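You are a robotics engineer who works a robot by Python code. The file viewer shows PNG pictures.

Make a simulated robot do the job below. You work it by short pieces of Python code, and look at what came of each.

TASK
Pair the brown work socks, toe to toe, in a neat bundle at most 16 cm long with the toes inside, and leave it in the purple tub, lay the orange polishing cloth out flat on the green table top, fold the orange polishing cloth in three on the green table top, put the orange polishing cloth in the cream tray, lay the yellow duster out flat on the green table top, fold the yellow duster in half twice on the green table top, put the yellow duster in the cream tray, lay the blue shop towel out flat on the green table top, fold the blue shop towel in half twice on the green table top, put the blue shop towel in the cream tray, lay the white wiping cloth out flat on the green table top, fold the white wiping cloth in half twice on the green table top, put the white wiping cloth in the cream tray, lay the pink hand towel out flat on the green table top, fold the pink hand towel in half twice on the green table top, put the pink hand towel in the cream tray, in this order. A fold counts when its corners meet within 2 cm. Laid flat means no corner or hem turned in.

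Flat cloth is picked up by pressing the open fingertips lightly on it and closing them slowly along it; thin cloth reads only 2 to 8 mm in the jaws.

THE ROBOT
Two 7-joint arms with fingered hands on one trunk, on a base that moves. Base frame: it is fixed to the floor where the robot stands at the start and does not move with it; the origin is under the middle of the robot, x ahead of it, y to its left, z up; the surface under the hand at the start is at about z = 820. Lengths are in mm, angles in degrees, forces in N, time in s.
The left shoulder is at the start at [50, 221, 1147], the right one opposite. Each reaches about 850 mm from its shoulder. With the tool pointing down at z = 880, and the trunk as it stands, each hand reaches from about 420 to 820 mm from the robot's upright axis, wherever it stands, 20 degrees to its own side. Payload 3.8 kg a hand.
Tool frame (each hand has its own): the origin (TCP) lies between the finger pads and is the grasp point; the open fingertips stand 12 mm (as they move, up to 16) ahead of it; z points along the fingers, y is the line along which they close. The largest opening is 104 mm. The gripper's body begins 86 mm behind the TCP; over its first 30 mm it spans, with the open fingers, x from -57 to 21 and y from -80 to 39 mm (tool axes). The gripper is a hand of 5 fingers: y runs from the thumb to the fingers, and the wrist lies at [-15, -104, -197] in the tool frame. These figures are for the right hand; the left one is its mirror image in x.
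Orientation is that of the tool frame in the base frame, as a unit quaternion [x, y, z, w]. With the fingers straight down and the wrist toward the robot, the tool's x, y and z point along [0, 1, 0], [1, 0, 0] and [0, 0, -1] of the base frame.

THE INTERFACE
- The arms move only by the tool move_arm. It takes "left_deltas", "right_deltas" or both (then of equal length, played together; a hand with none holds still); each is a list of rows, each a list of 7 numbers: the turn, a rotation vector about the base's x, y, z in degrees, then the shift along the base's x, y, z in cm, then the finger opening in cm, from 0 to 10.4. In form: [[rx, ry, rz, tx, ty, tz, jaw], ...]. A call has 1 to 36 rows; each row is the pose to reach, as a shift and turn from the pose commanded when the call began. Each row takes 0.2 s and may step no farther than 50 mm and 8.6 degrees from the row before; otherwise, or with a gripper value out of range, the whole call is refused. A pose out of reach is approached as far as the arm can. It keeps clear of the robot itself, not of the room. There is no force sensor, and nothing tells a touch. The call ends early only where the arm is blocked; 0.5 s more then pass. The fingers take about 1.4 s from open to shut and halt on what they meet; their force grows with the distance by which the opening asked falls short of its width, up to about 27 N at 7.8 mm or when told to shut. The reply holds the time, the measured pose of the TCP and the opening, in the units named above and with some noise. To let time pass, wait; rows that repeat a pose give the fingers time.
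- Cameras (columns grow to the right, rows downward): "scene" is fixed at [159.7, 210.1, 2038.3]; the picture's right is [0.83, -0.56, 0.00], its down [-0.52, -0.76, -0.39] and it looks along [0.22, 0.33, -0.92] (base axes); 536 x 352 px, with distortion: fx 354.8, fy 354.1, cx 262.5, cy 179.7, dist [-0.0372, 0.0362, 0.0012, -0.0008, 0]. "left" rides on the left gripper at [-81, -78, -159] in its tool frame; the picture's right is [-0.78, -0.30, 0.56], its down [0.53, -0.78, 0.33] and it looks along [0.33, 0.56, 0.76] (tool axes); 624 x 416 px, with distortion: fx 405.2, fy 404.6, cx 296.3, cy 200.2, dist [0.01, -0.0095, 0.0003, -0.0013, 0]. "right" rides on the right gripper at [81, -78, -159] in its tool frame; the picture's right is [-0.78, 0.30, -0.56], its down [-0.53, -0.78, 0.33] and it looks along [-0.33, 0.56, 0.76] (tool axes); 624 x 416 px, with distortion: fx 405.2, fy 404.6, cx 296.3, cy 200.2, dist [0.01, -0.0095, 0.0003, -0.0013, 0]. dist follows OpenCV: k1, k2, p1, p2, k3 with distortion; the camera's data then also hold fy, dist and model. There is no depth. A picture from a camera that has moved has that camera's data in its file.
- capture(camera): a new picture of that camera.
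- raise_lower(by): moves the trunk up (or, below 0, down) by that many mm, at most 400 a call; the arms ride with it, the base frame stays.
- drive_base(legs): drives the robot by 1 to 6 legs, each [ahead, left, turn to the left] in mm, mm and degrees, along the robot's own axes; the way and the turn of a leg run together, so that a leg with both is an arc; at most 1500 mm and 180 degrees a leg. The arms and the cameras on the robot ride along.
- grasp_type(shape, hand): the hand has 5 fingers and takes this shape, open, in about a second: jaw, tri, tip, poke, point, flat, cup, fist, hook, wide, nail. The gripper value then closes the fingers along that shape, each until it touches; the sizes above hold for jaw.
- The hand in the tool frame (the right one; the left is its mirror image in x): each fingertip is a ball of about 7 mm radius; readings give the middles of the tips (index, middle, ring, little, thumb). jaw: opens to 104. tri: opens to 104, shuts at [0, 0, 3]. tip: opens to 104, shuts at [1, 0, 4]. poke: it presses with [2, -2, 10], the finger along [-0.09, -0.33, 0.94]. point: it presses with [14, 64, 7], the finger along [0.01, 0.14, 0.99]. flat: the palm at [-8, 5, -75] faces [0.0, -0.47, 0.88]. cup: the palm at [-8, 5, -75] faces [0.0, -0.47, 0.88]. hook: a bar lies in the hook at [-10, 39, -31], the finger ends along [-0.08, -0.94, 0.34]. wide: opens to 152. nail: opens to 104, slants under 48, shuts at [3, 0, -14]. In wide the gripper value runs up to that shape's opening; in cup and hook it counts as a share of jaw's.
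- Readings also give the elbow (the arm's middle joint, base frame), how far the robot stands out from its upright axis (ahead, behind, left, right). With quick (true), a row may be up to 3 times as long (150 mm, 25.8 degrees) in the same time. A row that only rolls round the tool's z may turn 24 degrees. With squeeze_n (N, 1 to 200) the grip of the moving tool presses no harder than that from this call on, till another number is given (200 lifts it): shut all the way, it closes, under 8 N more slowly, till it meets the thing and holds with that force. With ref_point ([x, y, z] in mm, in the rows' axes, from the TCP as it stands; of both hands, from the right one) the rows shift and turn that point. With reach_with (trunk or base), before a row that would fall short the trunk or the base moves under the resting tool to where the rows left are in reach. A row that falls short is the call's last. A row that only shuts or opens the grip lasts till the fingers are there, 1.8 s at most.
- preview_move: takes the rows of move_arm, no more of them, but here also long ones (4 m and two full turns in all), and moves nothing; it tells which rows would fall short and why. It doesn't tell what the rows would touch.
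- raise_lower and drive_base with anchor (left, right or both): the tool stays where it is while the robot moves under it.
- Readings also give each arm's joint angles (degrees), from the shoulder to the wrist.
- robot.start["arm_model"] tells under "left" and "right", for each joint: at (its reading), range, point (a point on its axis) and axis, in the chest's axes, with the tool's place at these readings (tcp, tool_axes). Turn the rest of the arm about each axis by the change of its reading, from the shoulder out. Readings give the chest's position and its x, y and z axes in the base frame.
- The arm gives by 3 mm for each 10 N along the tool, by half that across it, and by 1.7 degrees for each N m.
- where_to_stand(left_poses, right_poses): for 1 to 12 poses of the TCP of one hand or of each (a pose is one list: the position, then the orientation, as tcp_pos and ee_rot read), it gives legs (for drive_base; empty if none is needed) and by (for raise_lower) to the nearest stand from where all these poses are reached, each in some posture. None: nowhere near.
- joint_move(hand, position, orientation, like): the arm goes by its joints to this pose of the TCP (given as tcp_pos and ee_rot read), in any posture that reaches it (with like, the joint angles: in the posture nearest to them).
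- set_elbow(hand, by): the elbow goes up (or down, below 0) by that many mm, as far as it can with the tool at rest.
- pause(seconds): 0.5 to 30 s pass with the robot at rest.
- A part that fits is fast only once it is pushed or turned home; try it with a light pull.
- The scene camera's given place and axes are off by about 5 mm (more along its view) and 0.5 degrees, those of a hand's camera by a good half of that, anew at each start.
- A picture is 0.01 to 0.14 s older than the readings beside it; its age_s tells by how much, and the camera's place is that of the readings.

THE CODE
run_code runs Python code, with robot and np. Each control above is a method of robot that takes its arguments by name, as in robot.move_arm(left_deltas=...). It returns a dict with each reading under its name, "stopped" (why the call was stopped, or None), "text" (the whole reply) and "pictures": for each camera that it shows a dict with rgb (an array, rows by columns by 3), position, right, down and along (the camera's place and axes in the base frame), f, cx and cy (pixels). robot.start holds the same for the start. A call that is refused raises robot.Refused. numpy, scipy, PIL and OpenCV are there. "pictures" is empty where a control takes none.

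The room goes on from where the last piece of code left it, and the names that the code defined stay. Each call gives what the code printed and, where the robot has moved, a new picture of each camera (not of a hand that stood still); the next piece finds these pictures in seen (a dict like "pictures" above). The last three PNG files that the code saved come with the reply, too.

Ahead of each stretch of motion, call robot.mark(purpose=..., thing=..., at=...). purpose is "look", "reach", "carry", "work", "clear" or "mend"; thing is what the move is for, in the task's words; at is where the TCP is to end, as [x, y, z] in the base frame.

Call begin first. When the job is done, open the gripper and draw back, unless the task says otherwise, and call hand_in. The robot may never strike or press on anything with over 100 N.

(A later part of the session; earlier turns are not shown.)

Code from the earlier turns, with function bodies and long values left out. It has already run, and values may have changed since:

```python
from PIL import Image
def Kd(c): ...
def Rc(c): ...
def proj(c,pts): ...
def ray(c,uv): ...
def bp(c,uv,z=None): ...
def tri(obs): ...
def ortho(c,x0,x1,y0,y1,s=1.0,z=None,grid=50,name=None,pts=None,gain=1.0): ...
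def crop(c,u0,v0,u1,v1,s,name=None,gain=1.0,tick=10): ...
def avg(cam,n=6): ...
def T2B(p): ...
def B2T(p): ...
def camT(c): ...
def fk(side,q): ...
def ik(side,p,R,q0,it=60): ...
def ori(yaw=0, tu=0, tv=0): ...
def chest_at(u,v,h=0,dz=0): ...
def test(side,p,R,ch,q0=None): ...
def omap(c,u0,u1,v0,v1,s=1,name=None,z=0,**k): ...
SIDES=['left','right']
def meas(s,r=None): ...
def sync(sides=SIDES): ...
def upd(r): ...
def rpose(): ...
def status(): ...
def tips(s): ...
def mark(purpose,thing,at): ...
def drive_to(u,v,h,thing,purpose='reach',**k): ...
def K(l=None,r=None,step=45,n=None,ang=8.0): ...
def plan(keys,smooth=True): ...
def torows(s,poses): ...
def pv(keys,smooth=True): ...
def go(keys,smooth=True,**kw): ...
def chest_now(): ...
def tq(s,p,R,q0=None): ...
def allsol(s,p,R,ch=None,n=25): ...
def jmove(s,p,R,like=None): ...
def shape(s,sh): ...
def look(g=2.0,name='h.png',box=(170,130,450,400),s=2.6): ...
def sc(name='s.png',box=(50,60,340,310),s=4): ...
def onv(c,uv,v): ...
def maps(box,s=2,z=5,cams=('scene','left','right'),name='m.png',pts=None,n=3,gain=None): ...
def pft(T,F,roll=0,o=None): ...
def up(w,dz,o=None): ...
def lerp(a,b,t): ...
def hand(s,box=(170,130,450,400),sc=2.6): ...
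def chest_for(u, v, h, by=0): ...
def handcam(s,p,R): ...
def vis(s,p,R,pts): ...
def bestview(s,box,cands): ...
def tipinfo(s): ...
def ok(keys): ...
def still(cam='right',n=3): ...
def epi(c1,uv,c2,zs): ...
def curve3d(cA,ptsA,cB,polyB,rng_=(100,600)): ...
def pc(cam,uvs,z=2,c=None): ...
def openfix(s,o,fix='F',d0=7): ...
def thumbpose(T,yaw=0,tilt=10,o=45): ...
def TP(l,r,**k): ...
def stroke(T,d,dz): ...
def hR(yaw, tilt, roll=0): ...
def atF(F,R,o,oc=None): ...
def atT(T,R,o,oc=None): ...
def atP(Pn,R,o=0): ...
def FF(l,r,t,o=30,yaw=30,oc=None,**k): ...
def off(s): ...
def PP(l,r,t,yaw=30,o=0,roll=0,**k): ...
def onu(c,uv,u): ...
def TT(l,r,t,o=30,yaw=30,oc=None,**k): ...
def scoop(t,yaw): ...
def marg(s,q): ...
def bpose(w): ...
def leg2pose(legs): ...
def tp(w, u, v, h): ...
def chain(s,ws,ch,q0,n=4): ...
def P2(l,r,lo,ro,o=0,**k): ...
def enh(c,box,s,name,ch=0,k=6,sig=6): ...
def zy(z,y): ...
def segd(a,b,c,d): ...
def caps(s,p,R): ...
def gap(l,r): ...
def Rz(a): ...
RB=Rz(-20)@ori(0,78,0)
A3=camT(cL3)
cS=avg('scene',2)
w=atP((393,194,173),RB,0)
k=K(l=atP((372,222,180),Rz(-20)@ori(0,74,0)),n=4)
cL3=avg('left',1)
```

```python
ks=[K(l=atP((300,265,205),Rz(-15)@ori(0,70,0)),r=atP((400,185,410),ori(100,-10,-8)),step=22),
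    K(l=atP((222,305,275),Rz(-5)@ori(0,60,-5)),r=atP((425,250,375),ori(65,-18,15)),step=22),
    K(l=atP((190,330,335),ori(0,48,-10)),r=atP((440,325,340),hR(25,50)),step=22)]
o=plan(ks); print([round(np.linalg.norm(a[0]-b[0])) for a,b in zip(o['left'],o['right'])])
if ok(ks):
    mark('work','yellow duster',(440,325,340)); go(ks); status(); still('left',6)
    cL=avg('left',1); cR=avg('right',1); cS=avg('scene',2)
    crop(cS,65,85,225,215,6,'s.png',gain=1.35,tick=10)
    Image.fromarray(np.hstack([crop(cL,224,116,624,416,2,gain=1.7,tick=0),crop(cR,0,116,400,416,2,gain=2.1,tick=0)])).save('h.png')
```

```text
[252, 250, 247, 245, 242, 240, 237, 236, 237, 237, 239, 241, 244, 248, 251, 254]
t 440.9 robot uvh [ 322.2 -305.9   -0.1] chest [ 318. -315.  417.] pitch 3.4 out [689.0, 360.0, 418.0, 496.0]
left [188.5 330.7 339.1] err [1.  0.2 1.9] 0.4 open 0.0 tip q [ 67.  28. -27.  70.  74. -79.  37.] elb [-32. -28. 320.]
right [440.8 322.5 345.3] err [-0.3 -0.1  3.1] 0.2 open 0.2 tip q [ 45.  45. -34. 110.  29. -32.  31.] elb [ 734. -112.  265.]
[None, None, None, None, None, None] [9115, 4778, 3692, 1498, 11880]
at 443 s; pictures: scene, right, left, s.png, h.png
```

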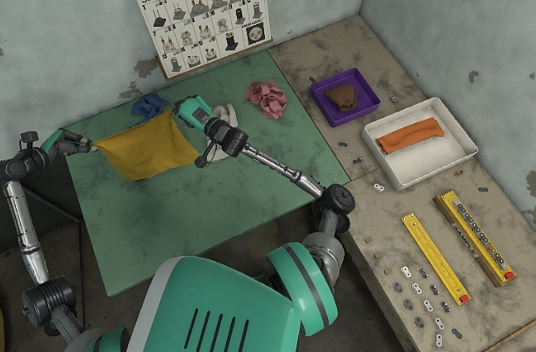

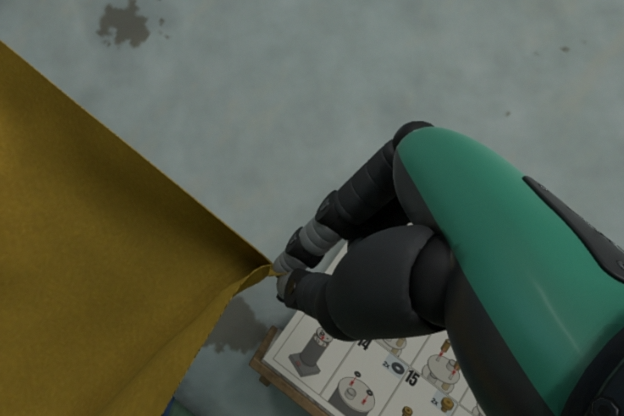

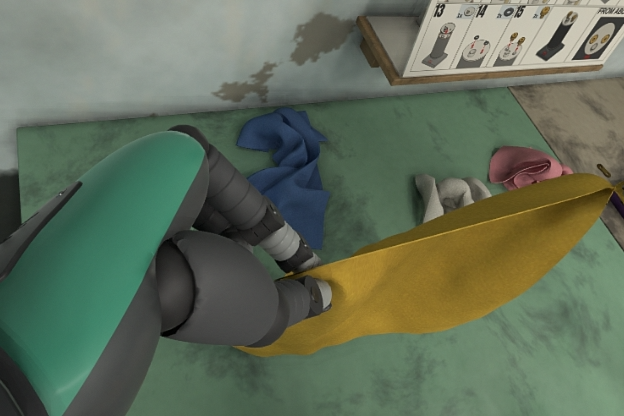

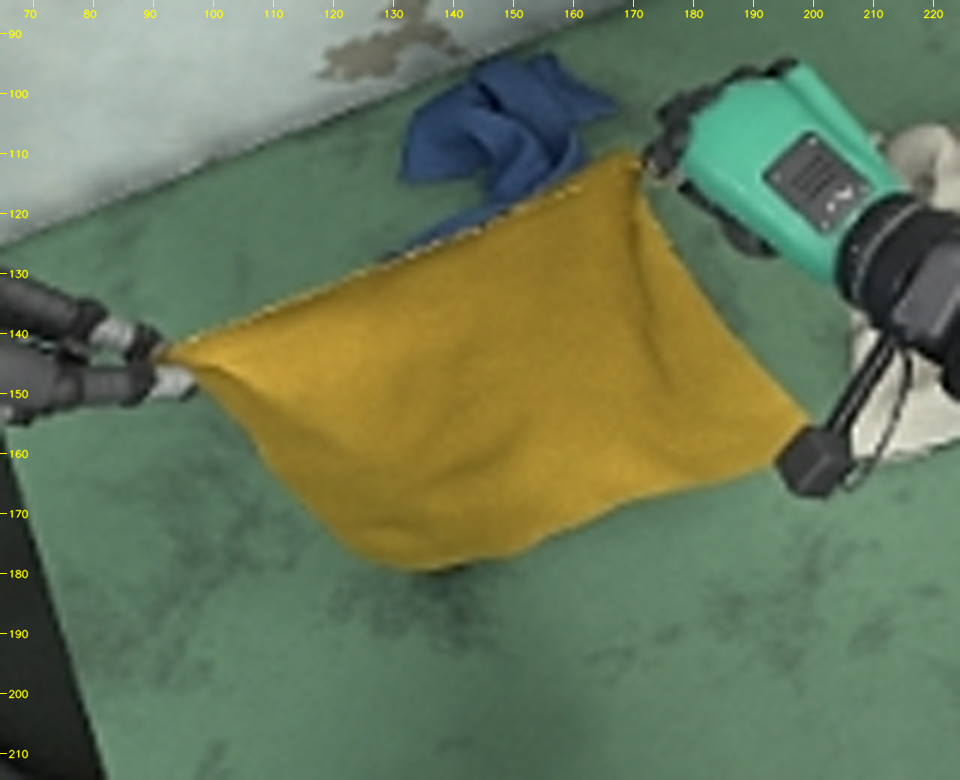

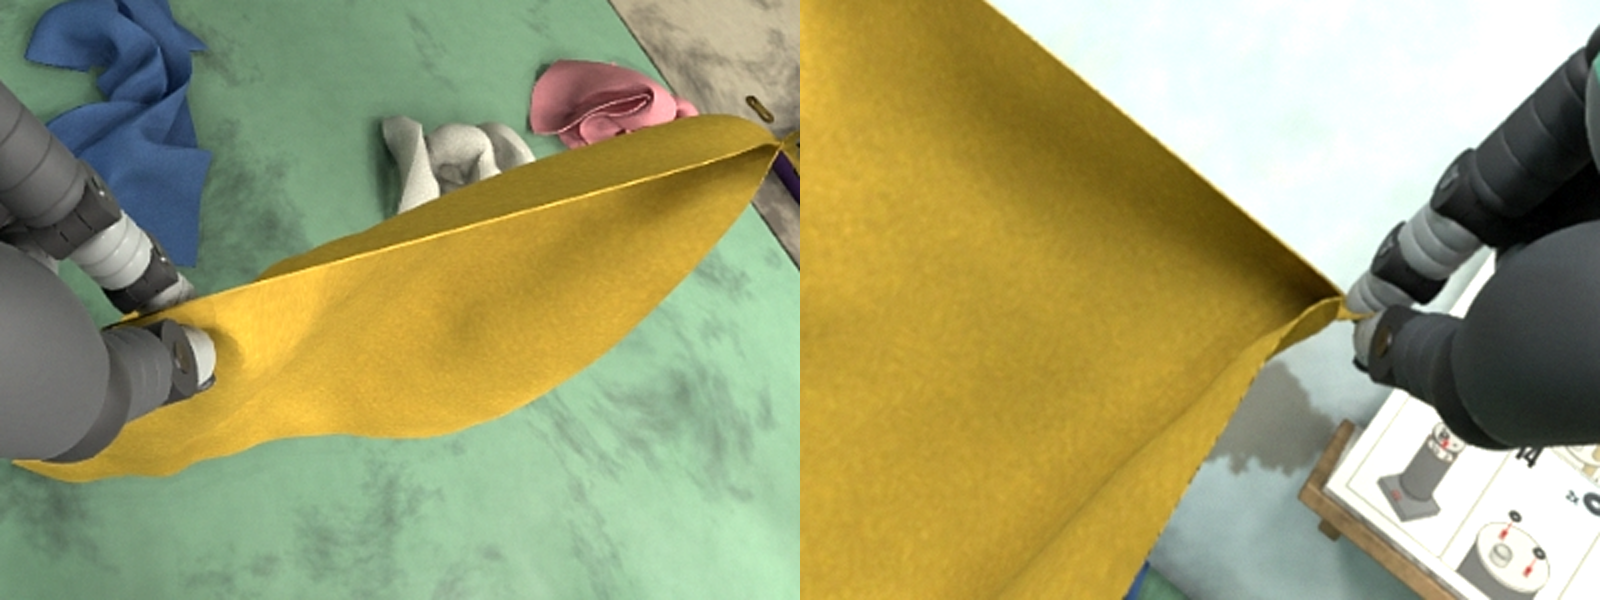

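```python
def P3(ul,ur,v,z,Rl,Rr_,o=0,**k): return K(l=atP((ul,v,z-1.5),Rl,o),r=atP((ur,v,z-1.5),Rr_,o),**k)
ks=[P3(189,442,335,305,ori(-5,40,5),hR(24,54),step=22),P3(189,442,305,262,ori(-8,30,18),hR(23,55),step=26),
    P3(189,442,170,135,hR(-15,38),hR(22,54),step=34),P3(189,442,85,58,hR(-20,42),hR(24,52),step=26),P3(189,442,45,30,hR(-22,44),hR(25,50),step=16),P3(189,442,24,23,hR(-22,44),hR(25,49),step=10)]
if ok(ks):
    mark('work','yellow duster',(442,24,23)); go(ks); status()
    cL=avg('left',1); cR=avg('right',1); cS=avg('scene',2)
    crop(cS,95,135,255,285,6,'s.png',gain=1.35,tick=10)
    Image.fromarray(np.hstack([crop(cL,224,66,624,366,2,gain=1.7,tick=0),crop(cR,0,66,400,366,2,gain=2.1,tick=0)])).save('h.png')
```

```text
t 448.2 robot uvh [ 322.2 -305.9   -0.1] chest [ 317. -317.  415.] pitch 3.4 out [340.0, 360.0, 348.0, 388.0]
left [188.6  21.4  26.1] err [ 0.4 -0.5  2.2] 0.8 open 0.0 tip q [-46.  14.  -6. 126. -57.  10.  60.] elb [  27. -472.  206.]
right [442.6  20.1  26.6] err [-0.5 -1.5  2.9] 0.4 open 0.2 tip q [-44.  21.  -8. 122. -16.  15.  22.] elb [ 639. -461.  209.]
at 448 s; pictures: scene, right, left, s.png, h.png
```

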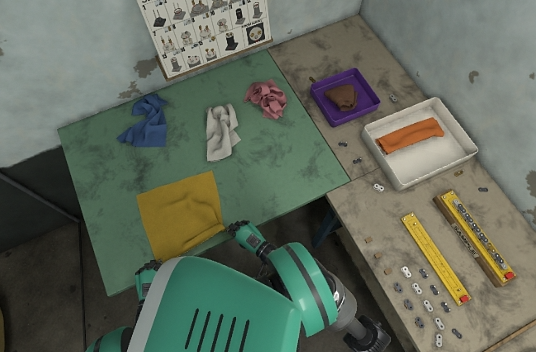

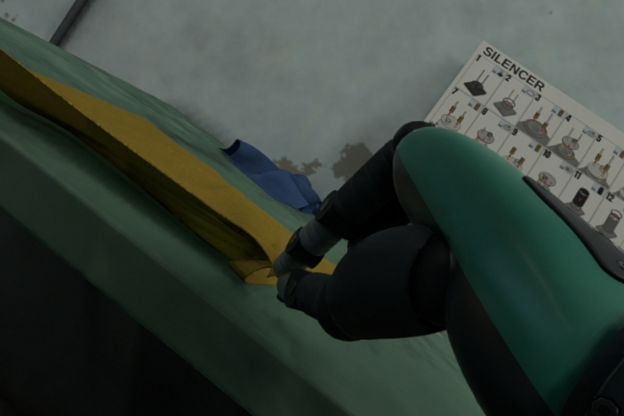

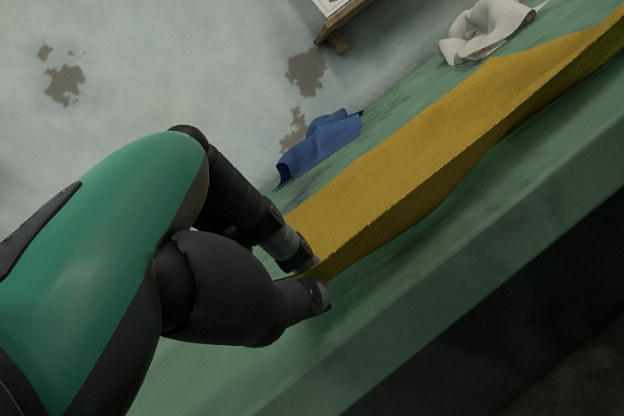

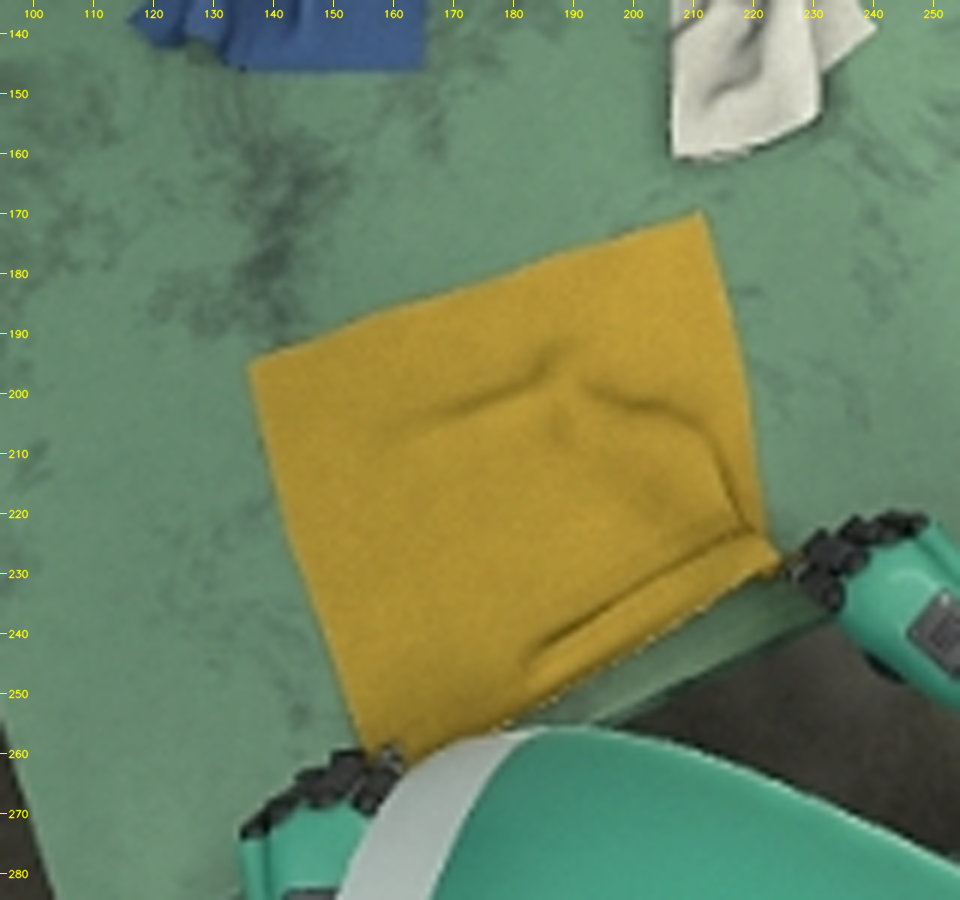

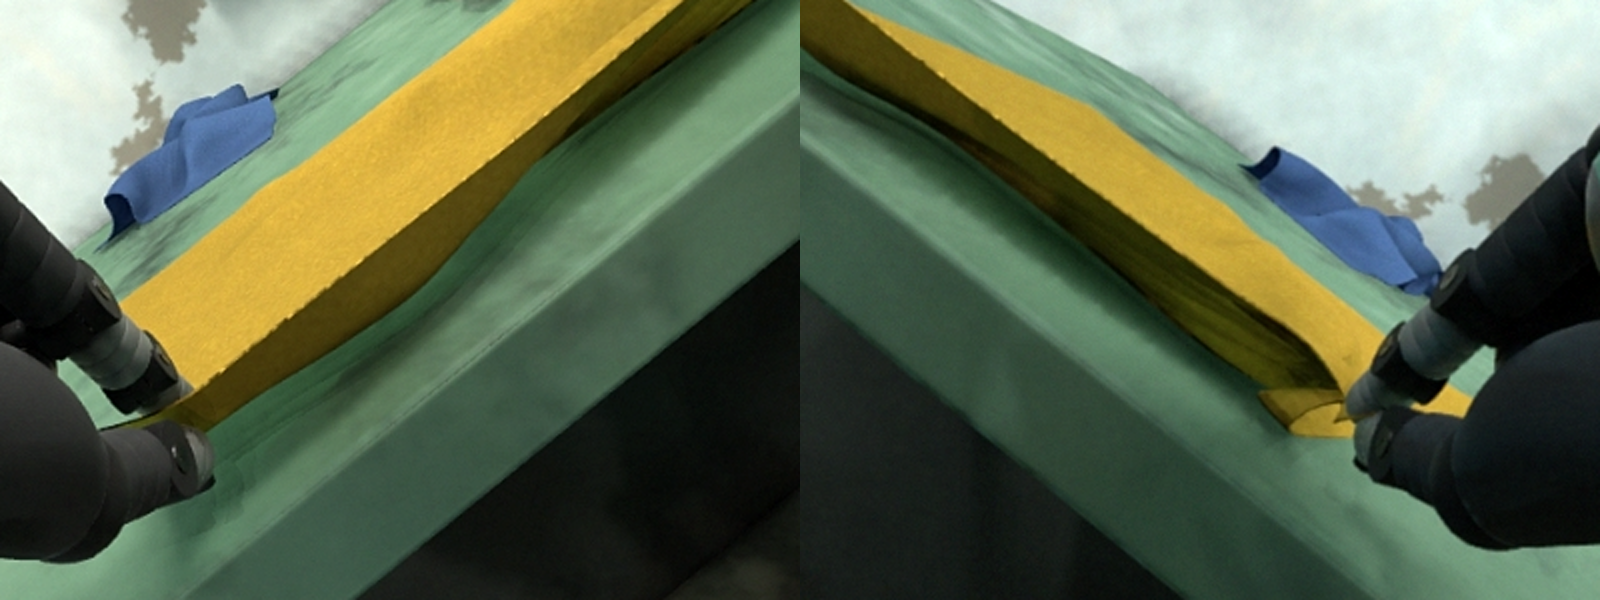

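```python
Rl,Rr_=hR(-22,44),hR(25,49)
k1=K(l=atT((186,15,9),Rl,28),r=atT((446,14,10),Rr_,28),n=3)
k2=K(l=atT((180,-6,9),Rl,30),r=atT((452,-6,10),Rr_,30),n=3)
k3=K(l=atT((176,-22,20),Rl,30),r=atT((456,-22,20),Rr_,30),n=2)
k4=K(l=atT((176,-10,50),hR(-25,25),30),r=atT((456,-10,50),hR(25,25),30),n=4)
if ok([k1,k2,k3,k4]):
    mark('clear','yellow duster',(456,10,60)); go([k1,k2,k3,k4]); status()
    cs=maps((130,500,-30,330),s=1.5,z=2)
    Image.fromarray(np.hstack([crop(cs['left'],224,66,624,366,2,gain=1.7,tick=0),crop(cs['right'],0,66,400,366,2,gain=2.1,tick=0)])).save('h.png')
```

```text
t 452.1 robot uvh [ 322.2 -305.9   -0.1] chest [ 317. -317.  414.] pitch 3.5 out [345.0, 360.0, 548.0, 489.0]
left [184.6   8.   62.1] err [0.7 1.  0.2] 0.5 open 27.1 tip q [-34.  61. -19. 144. -24. -34.  61.] elb [-153. -344.  279.]
right [449.4   5.1  62.7] err [ 1.3 -1.8  0.8] 1.8 open 30.1 tip q [-44.  42. -10. 144. -10. -26.  32.] elb [ 732. -416.  241.]
at 452 s; pictures: scene, right, left, m.png, h.png
```

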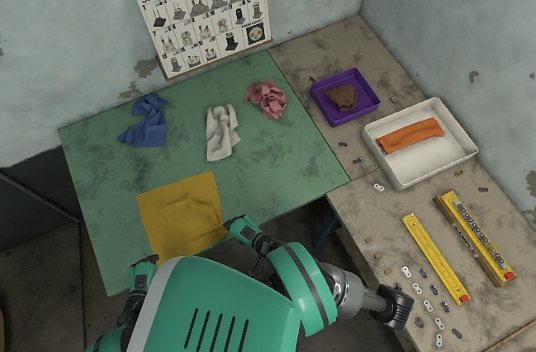

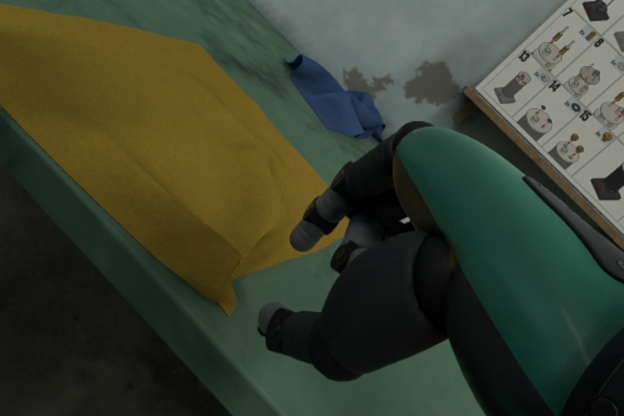

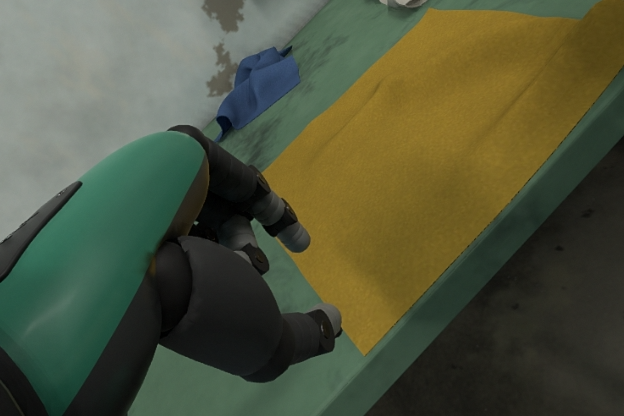

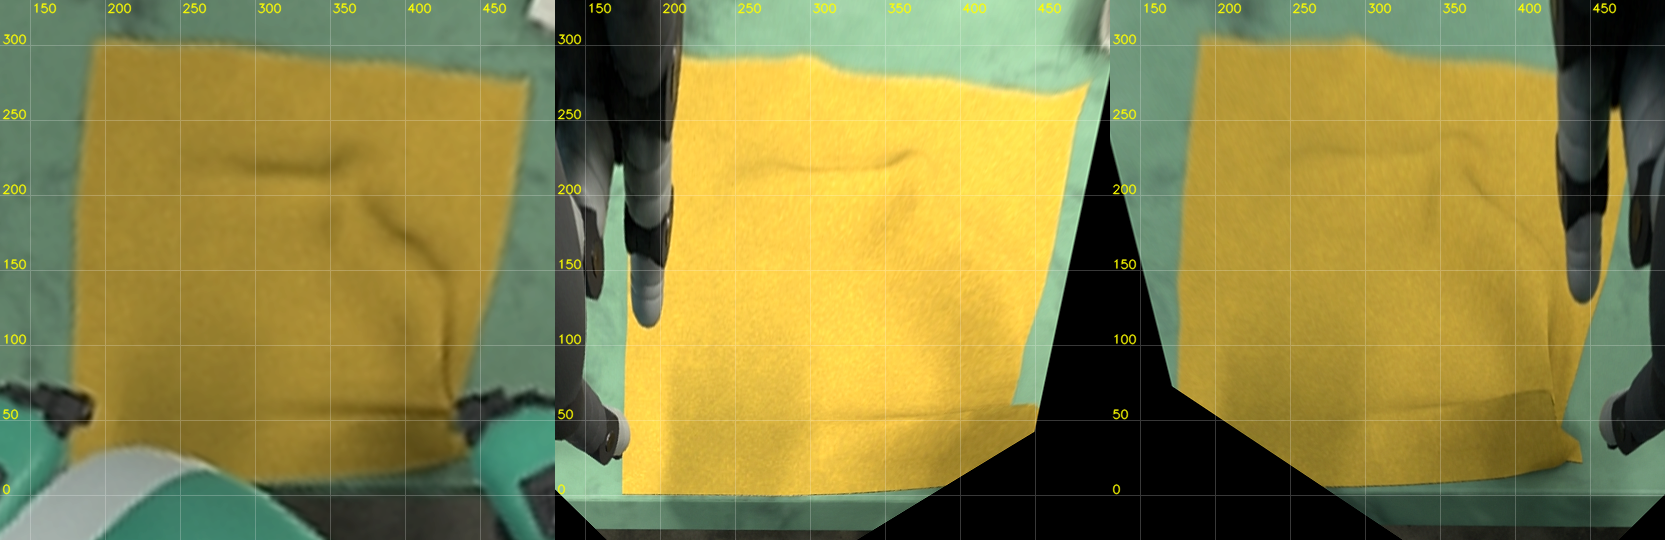

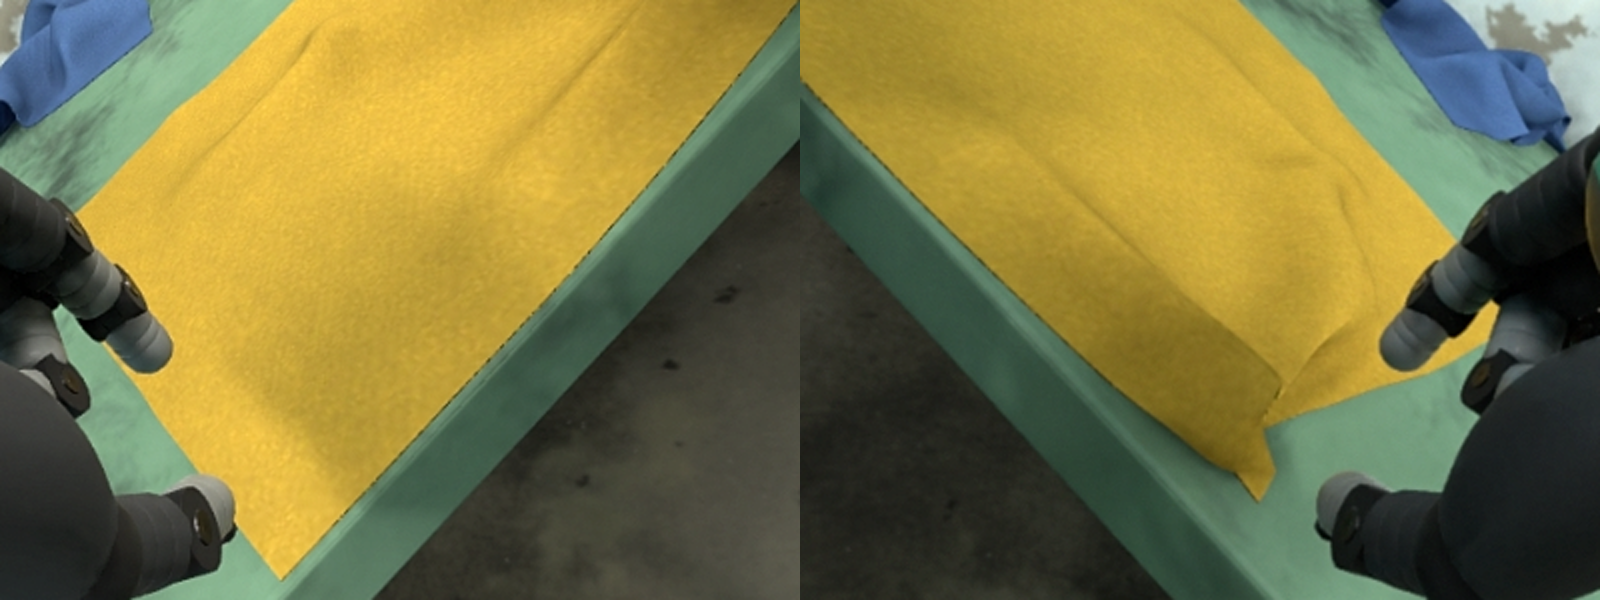

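```python
ks=[FF((205,85,40),(395,90,40),0,step=25),FF((208,100,16),(392,103,16),-8,step=14),FF((208,101,6.3),(392,104,6.0),-8,step=5)]
ks2=[FF((206,60,6.3),(398,60,6.0),-8,step=14),FF((204,22,6.3),(404,16,6.0),-8,step=14)]
if ok(ks+ks2):
    mark('mend','yellow duster',(404,16,6)); go(ks)
    for s in SIDES: tipinfo(s)
    go(ks2)
    for s in SIDES: tipinfo(s)
    cs=maps((130,500,-90,270),s=1.5,z=2)
    Image.fromarray(np.hstack([crop(cs['left'],224,66,624,416,2,gain=1.7,tick=0),crop(cs['right'],0,66,400,416,2,gain=2.1,tick=0)])).save('h.png')
```

```text
left open 27.9 err [-0.4  0.6  2. ] tool [[0.5, 22.1, 4.2], [0.8, -22.6, 2.9]] F,T [[207.1, 101.9, 7.9], [184.9, 63.8, 15.7]]
right open 28.6 err [ 2.9 -0.8  1.9] tool [[0.5, 20.1, 3.7], [0.5, -23.2, 2.9]] F,T [[395.3, 101.5, 9.0], [416.8, 64.3, 14.5]]
left open 28.6 err [1.  0.7 2.3] tool [[-1.4, 21.6, 4.3], [0.4, -23.3, 3.3]] F,T [[206.0, 21.6, 8.2], [182.3, -15.9, 15.7]]
right open 30.2 err [-0.3 -0.1  1.9] tool [[0.5, 20.1, 3.7], [0.5, -23.2, 2.9]] F,T [[404.1, 14.3, 9.1], [425.6, -22.9, 14.5]]
at 458 s; pictures: scene, right, left, m.png, h.png
```

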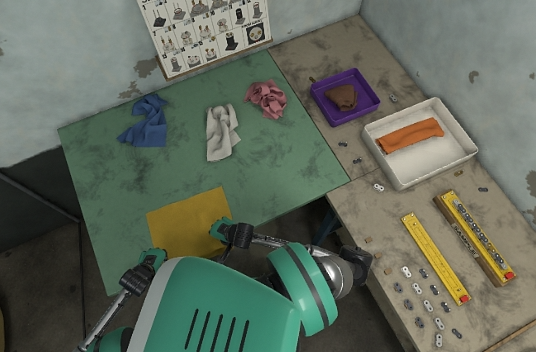

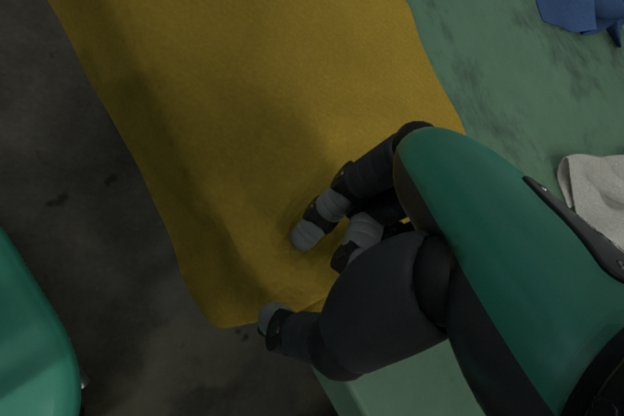

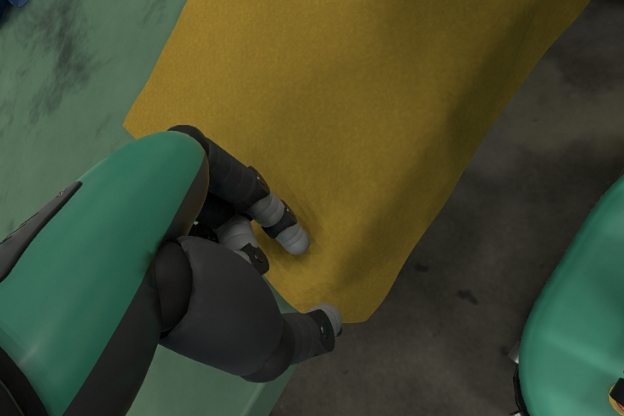

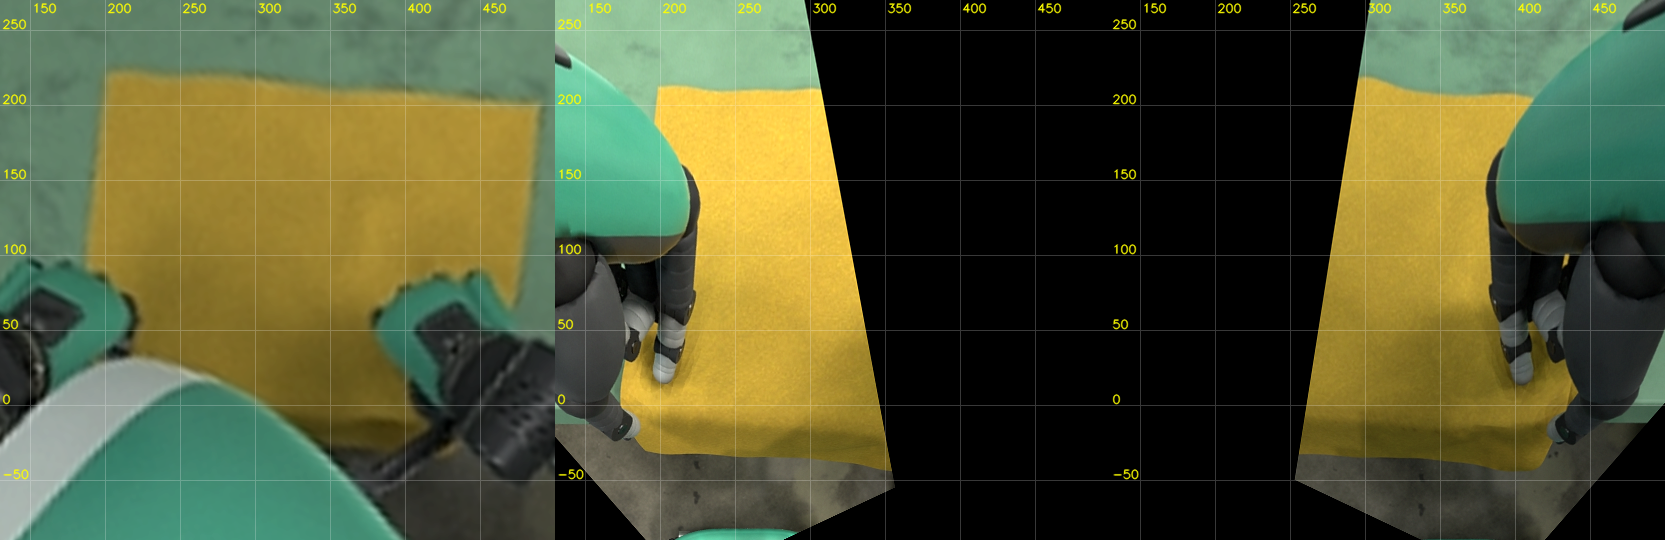

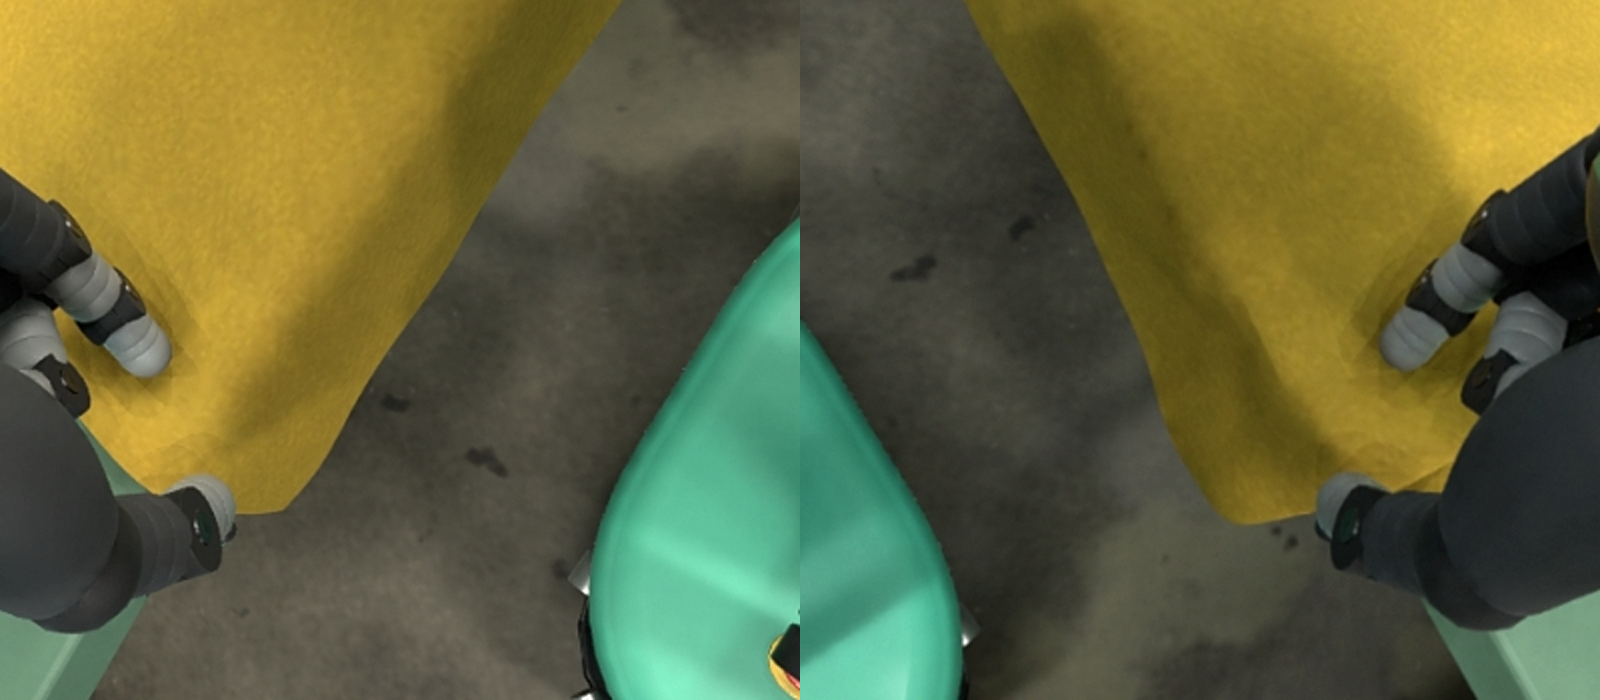

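```python
ks=[FF((205,26,22),(406,20,22),-8,step=10),FF((218,170,28),(455,152,28),-8,step=40),FF((221,194,14),(463,176,14),-8,step=12),FF((221,195,6.0),(463,177,5.8),-8,step=5)]
ks2=[FF((208,240,6.0),(451,232,5.8),-8,step=15),FF((197,287,6.0),(441,287,5.8),-8,step=15),FF((197,287,25),(441,287,25),-8,step=10)]
if ok(ks+ks2):
    mark('mend','yellow duster',(441,287,6)); go(ks)
    for s in SIDES: tipinfo(s)
    go(ks2)
    cs=maps((130,500,-30,330),s=1.5,z=2)
```

```text
left open 26.9 err [-0.7  0.4  3.7] tool [[-0.1, 21.1, 3.5], [0.4, -23.3, 3.3]] F,T [[219.9, 194.6, 10.2], [197.6, 156.8, 16.8]]
right open 31.2 err [-0.3 -1.7  1.3] tool [[0.7, 20.9, 2.9], [0.5, -23.2, 2.9]] F,T [[462.5, 174.3, 8.9], [484.6, 136.4, 13.8]]
at 463 s; pictures: scene, right, left, m.png
```

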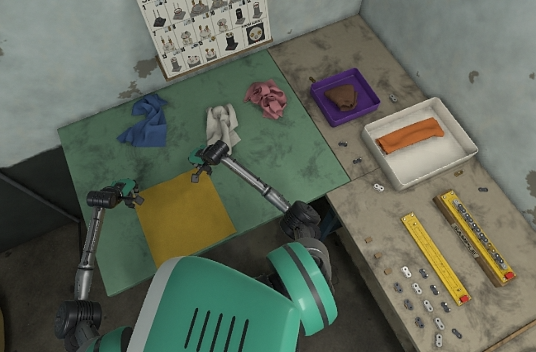

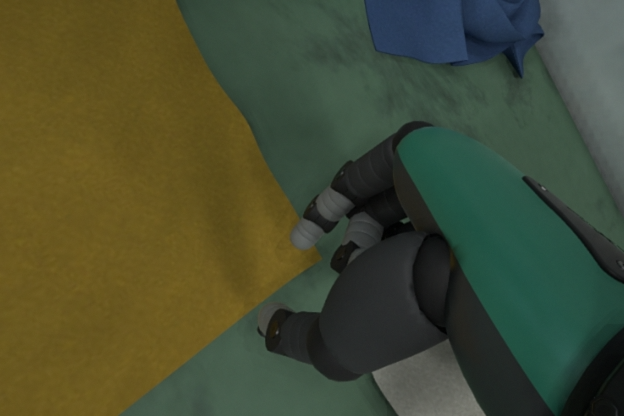

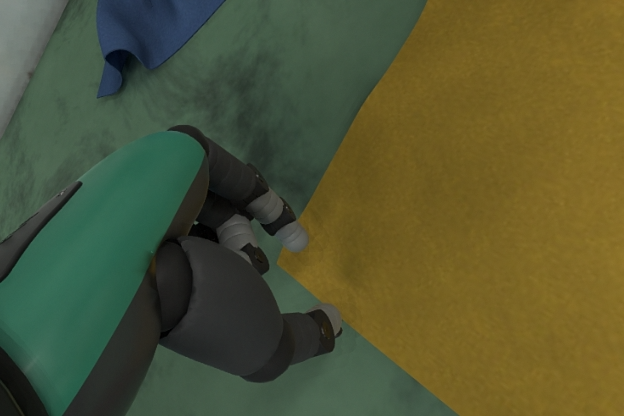

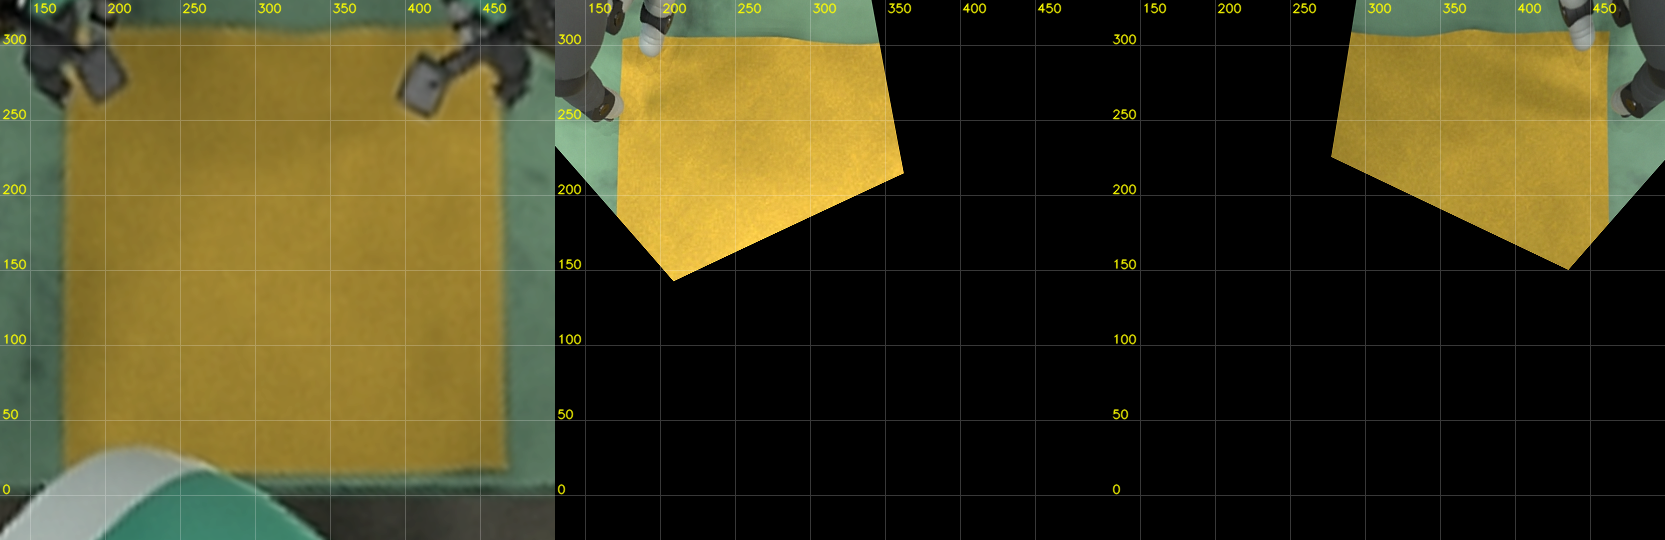

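```python
ks=[FF((195,200,45),(440,200,45),-8,step=30),FF((194,70,40),(440,70,40),-8,step=30),FF((194,45,22),(440,45,22),-8,step=14)]
if ok(ks):
    mark('reach','yellow duster',(440,45,22)); go(ks)
    cs=maps((140,490,-30,130),s=2.4,z=1.5,cams=('left','right'))
```

```text
at 466 s; pictures: scene, right, left, m.png
```

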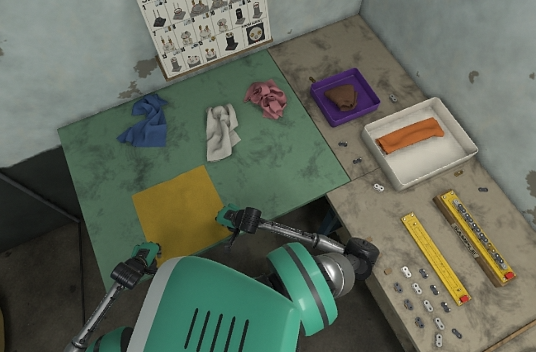

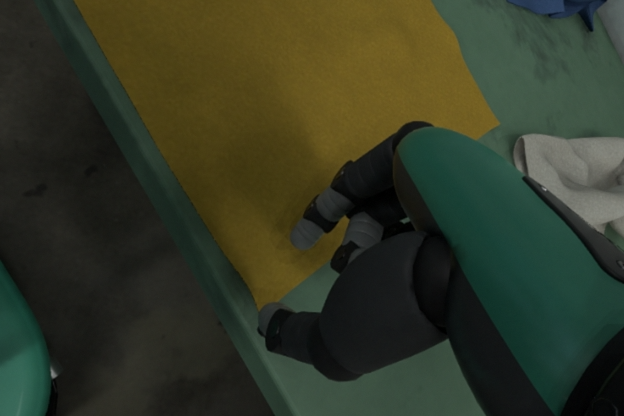

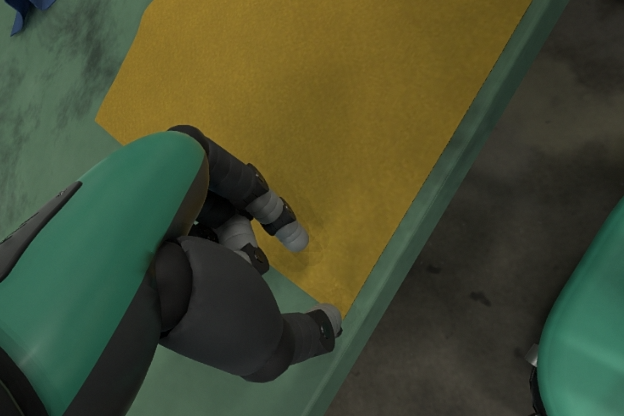

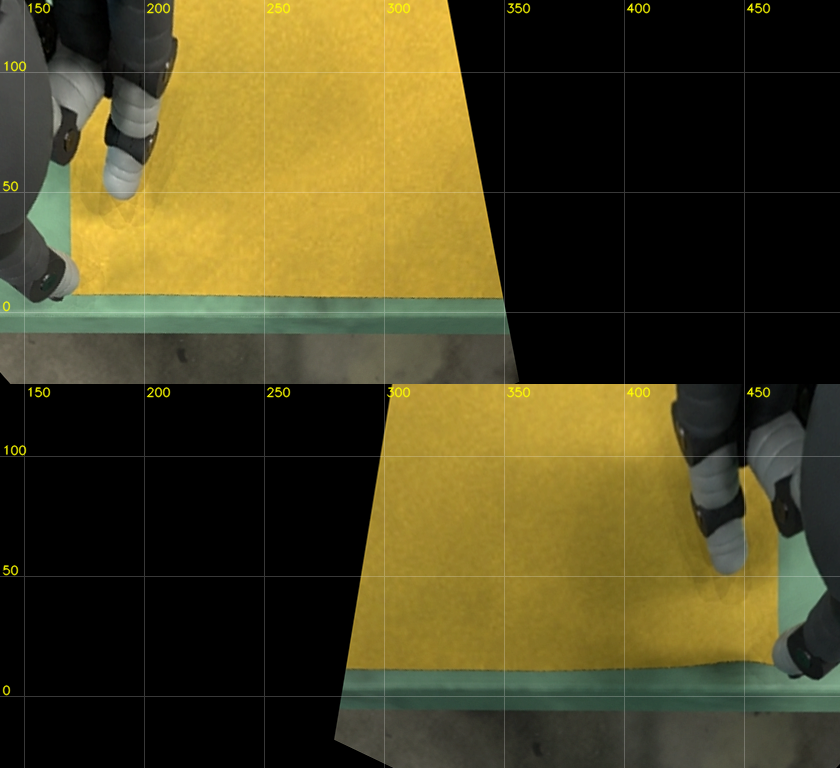

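```python
def slide(l0,r0,l1,r1,z=6.0,t=-8,yaw=30,lift=False):
    f=lambda p,zz:(p[0],p[1],zz)
    ks=[FF(f(l0,z+8),f(r0,z+8),t,yaw=yaw,step=12),FF(f(l0,z),f(r0,z),t,yaw=yaw,step=4.1),FF(f(l0,z),f(r0,z),t,yaw=yaw,n=1),FF(f(l1,z),f(r1,z),t,yaw=yaw,step=10),FF(f(l1,z),f(r1,z),t,yaw=yaw,n=1)]
    if lift: ks.append(FF(f(l1,z+16),f(r1,z+16),t,yaw=yaw,step=9))
    return ks
def edge_pre(ul,ur,l1,r1,t=50,yaw=30,o=30,zt=-15):
    return [FF((l1[0],l1[1]-2,22),(r1[0],r1[1]-2,22),0,o=o,yaw=yaw,n=2),
            FF((ul-2,-8,24),(ur+2,-8,24),35,o=o,yaw=yaw,n=5),
            TT((ul-12,-30,zt),(ur+12,-30,zt),t,o=o,yaw=yaw,n=3),
            TT((ul-4,-12,zt),(ur+4,-12,zt),t,o=o,yaw=yaw,n=3)]
ks=slide((194,44),(440,44),(193.5,20),(440.5,20))
ks2=edge_pre(186,448,(193.5,20),(440.5,20))
if ok(ks+ks2):
    mark('work','yellow duster',(440,20,6)); go(ks,smooth=False)
    mark('reach','yellow duster',(448,-5,4)); go(ks2)
    for s in SIDES: tipinfo(s)
    look(box=(150,130,480,400),s=2.4)
```

```text
left open 29.1 err [0.3 0.9 1.9] tool [[0.1, 22.2, 3.7], [0.0, -22.9, 2.5]] F,T [[196.8, 14.1, 20.2], [181.8, -12.0, -13.5]]
right open 29.5 err [-0.3 -2.6  0.1] tool [[-0.5, 21.7, 4.0], [0.5, -23.2, 2.9]] F,T [[437.9, 10.4, 18.3], [451.4, -15.0, -16.2]]
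at 471 s; pictures: scene, right, left, h.png
```

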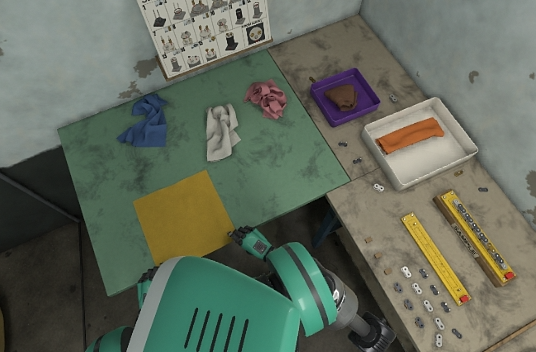

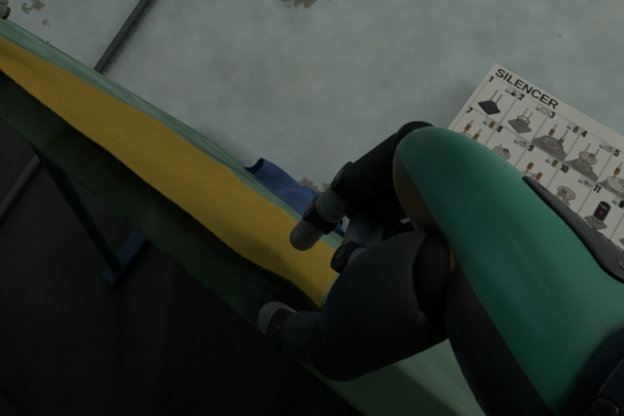

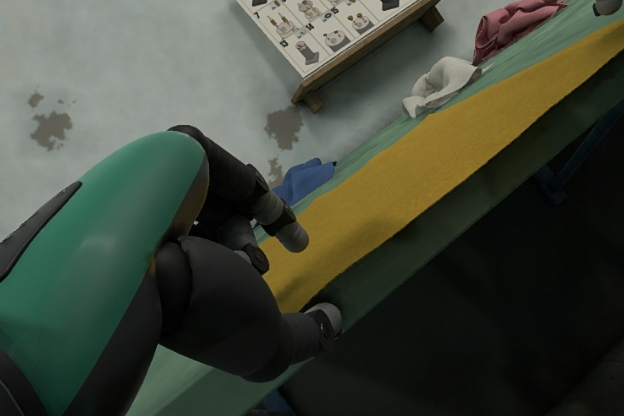

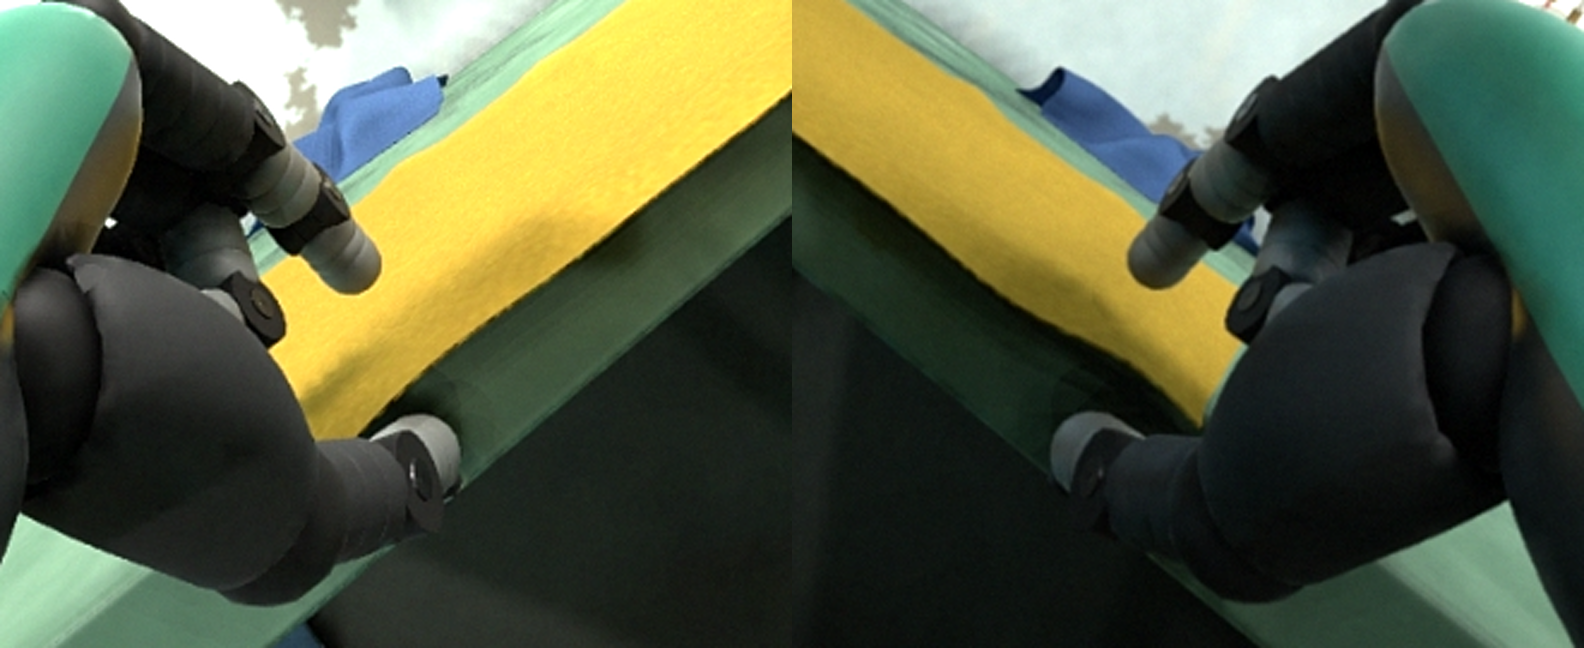

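```python
k=PP((186,-5,3.5),(448,-2.5,5),50,n=4)
go([k,PP((186,-5,3.5),(448,-2.5,5),50,n=2)],squeeze_n=8)
for s in SIDES: tipinfo(s)
look(box=(150,130,480,400),s=2.4)
cS=avg('scene',4); print(pc('scene',[(135.5,199.5),(206.5,171)],2,cS)); crop(cS,120,155,250,275,8,'s.png',gain=1.35,tick=10);
```

```text
left open 0.1 err [ 0.9 -1.8  1.4] tool [[-1.6, 7.8, 4.4], [0.2, -6.0, 4.7]] F,T [[191.2, -2.6, 10.2], [185.3, -9.2, -0.5]]
right open 0.1 err [-0.  -4.   0.6] tool [[1.6, 5.1, 4.7], [-0.5, -8.0, 4.3]] F,T [[444.5, -3.6, 8.9], [450.5, -9.9, -1.1]]
[[186.8 288.2]
 [464.1 279.1]]
at 476 s; pictures: scene, right, left, h.png, s.png
```

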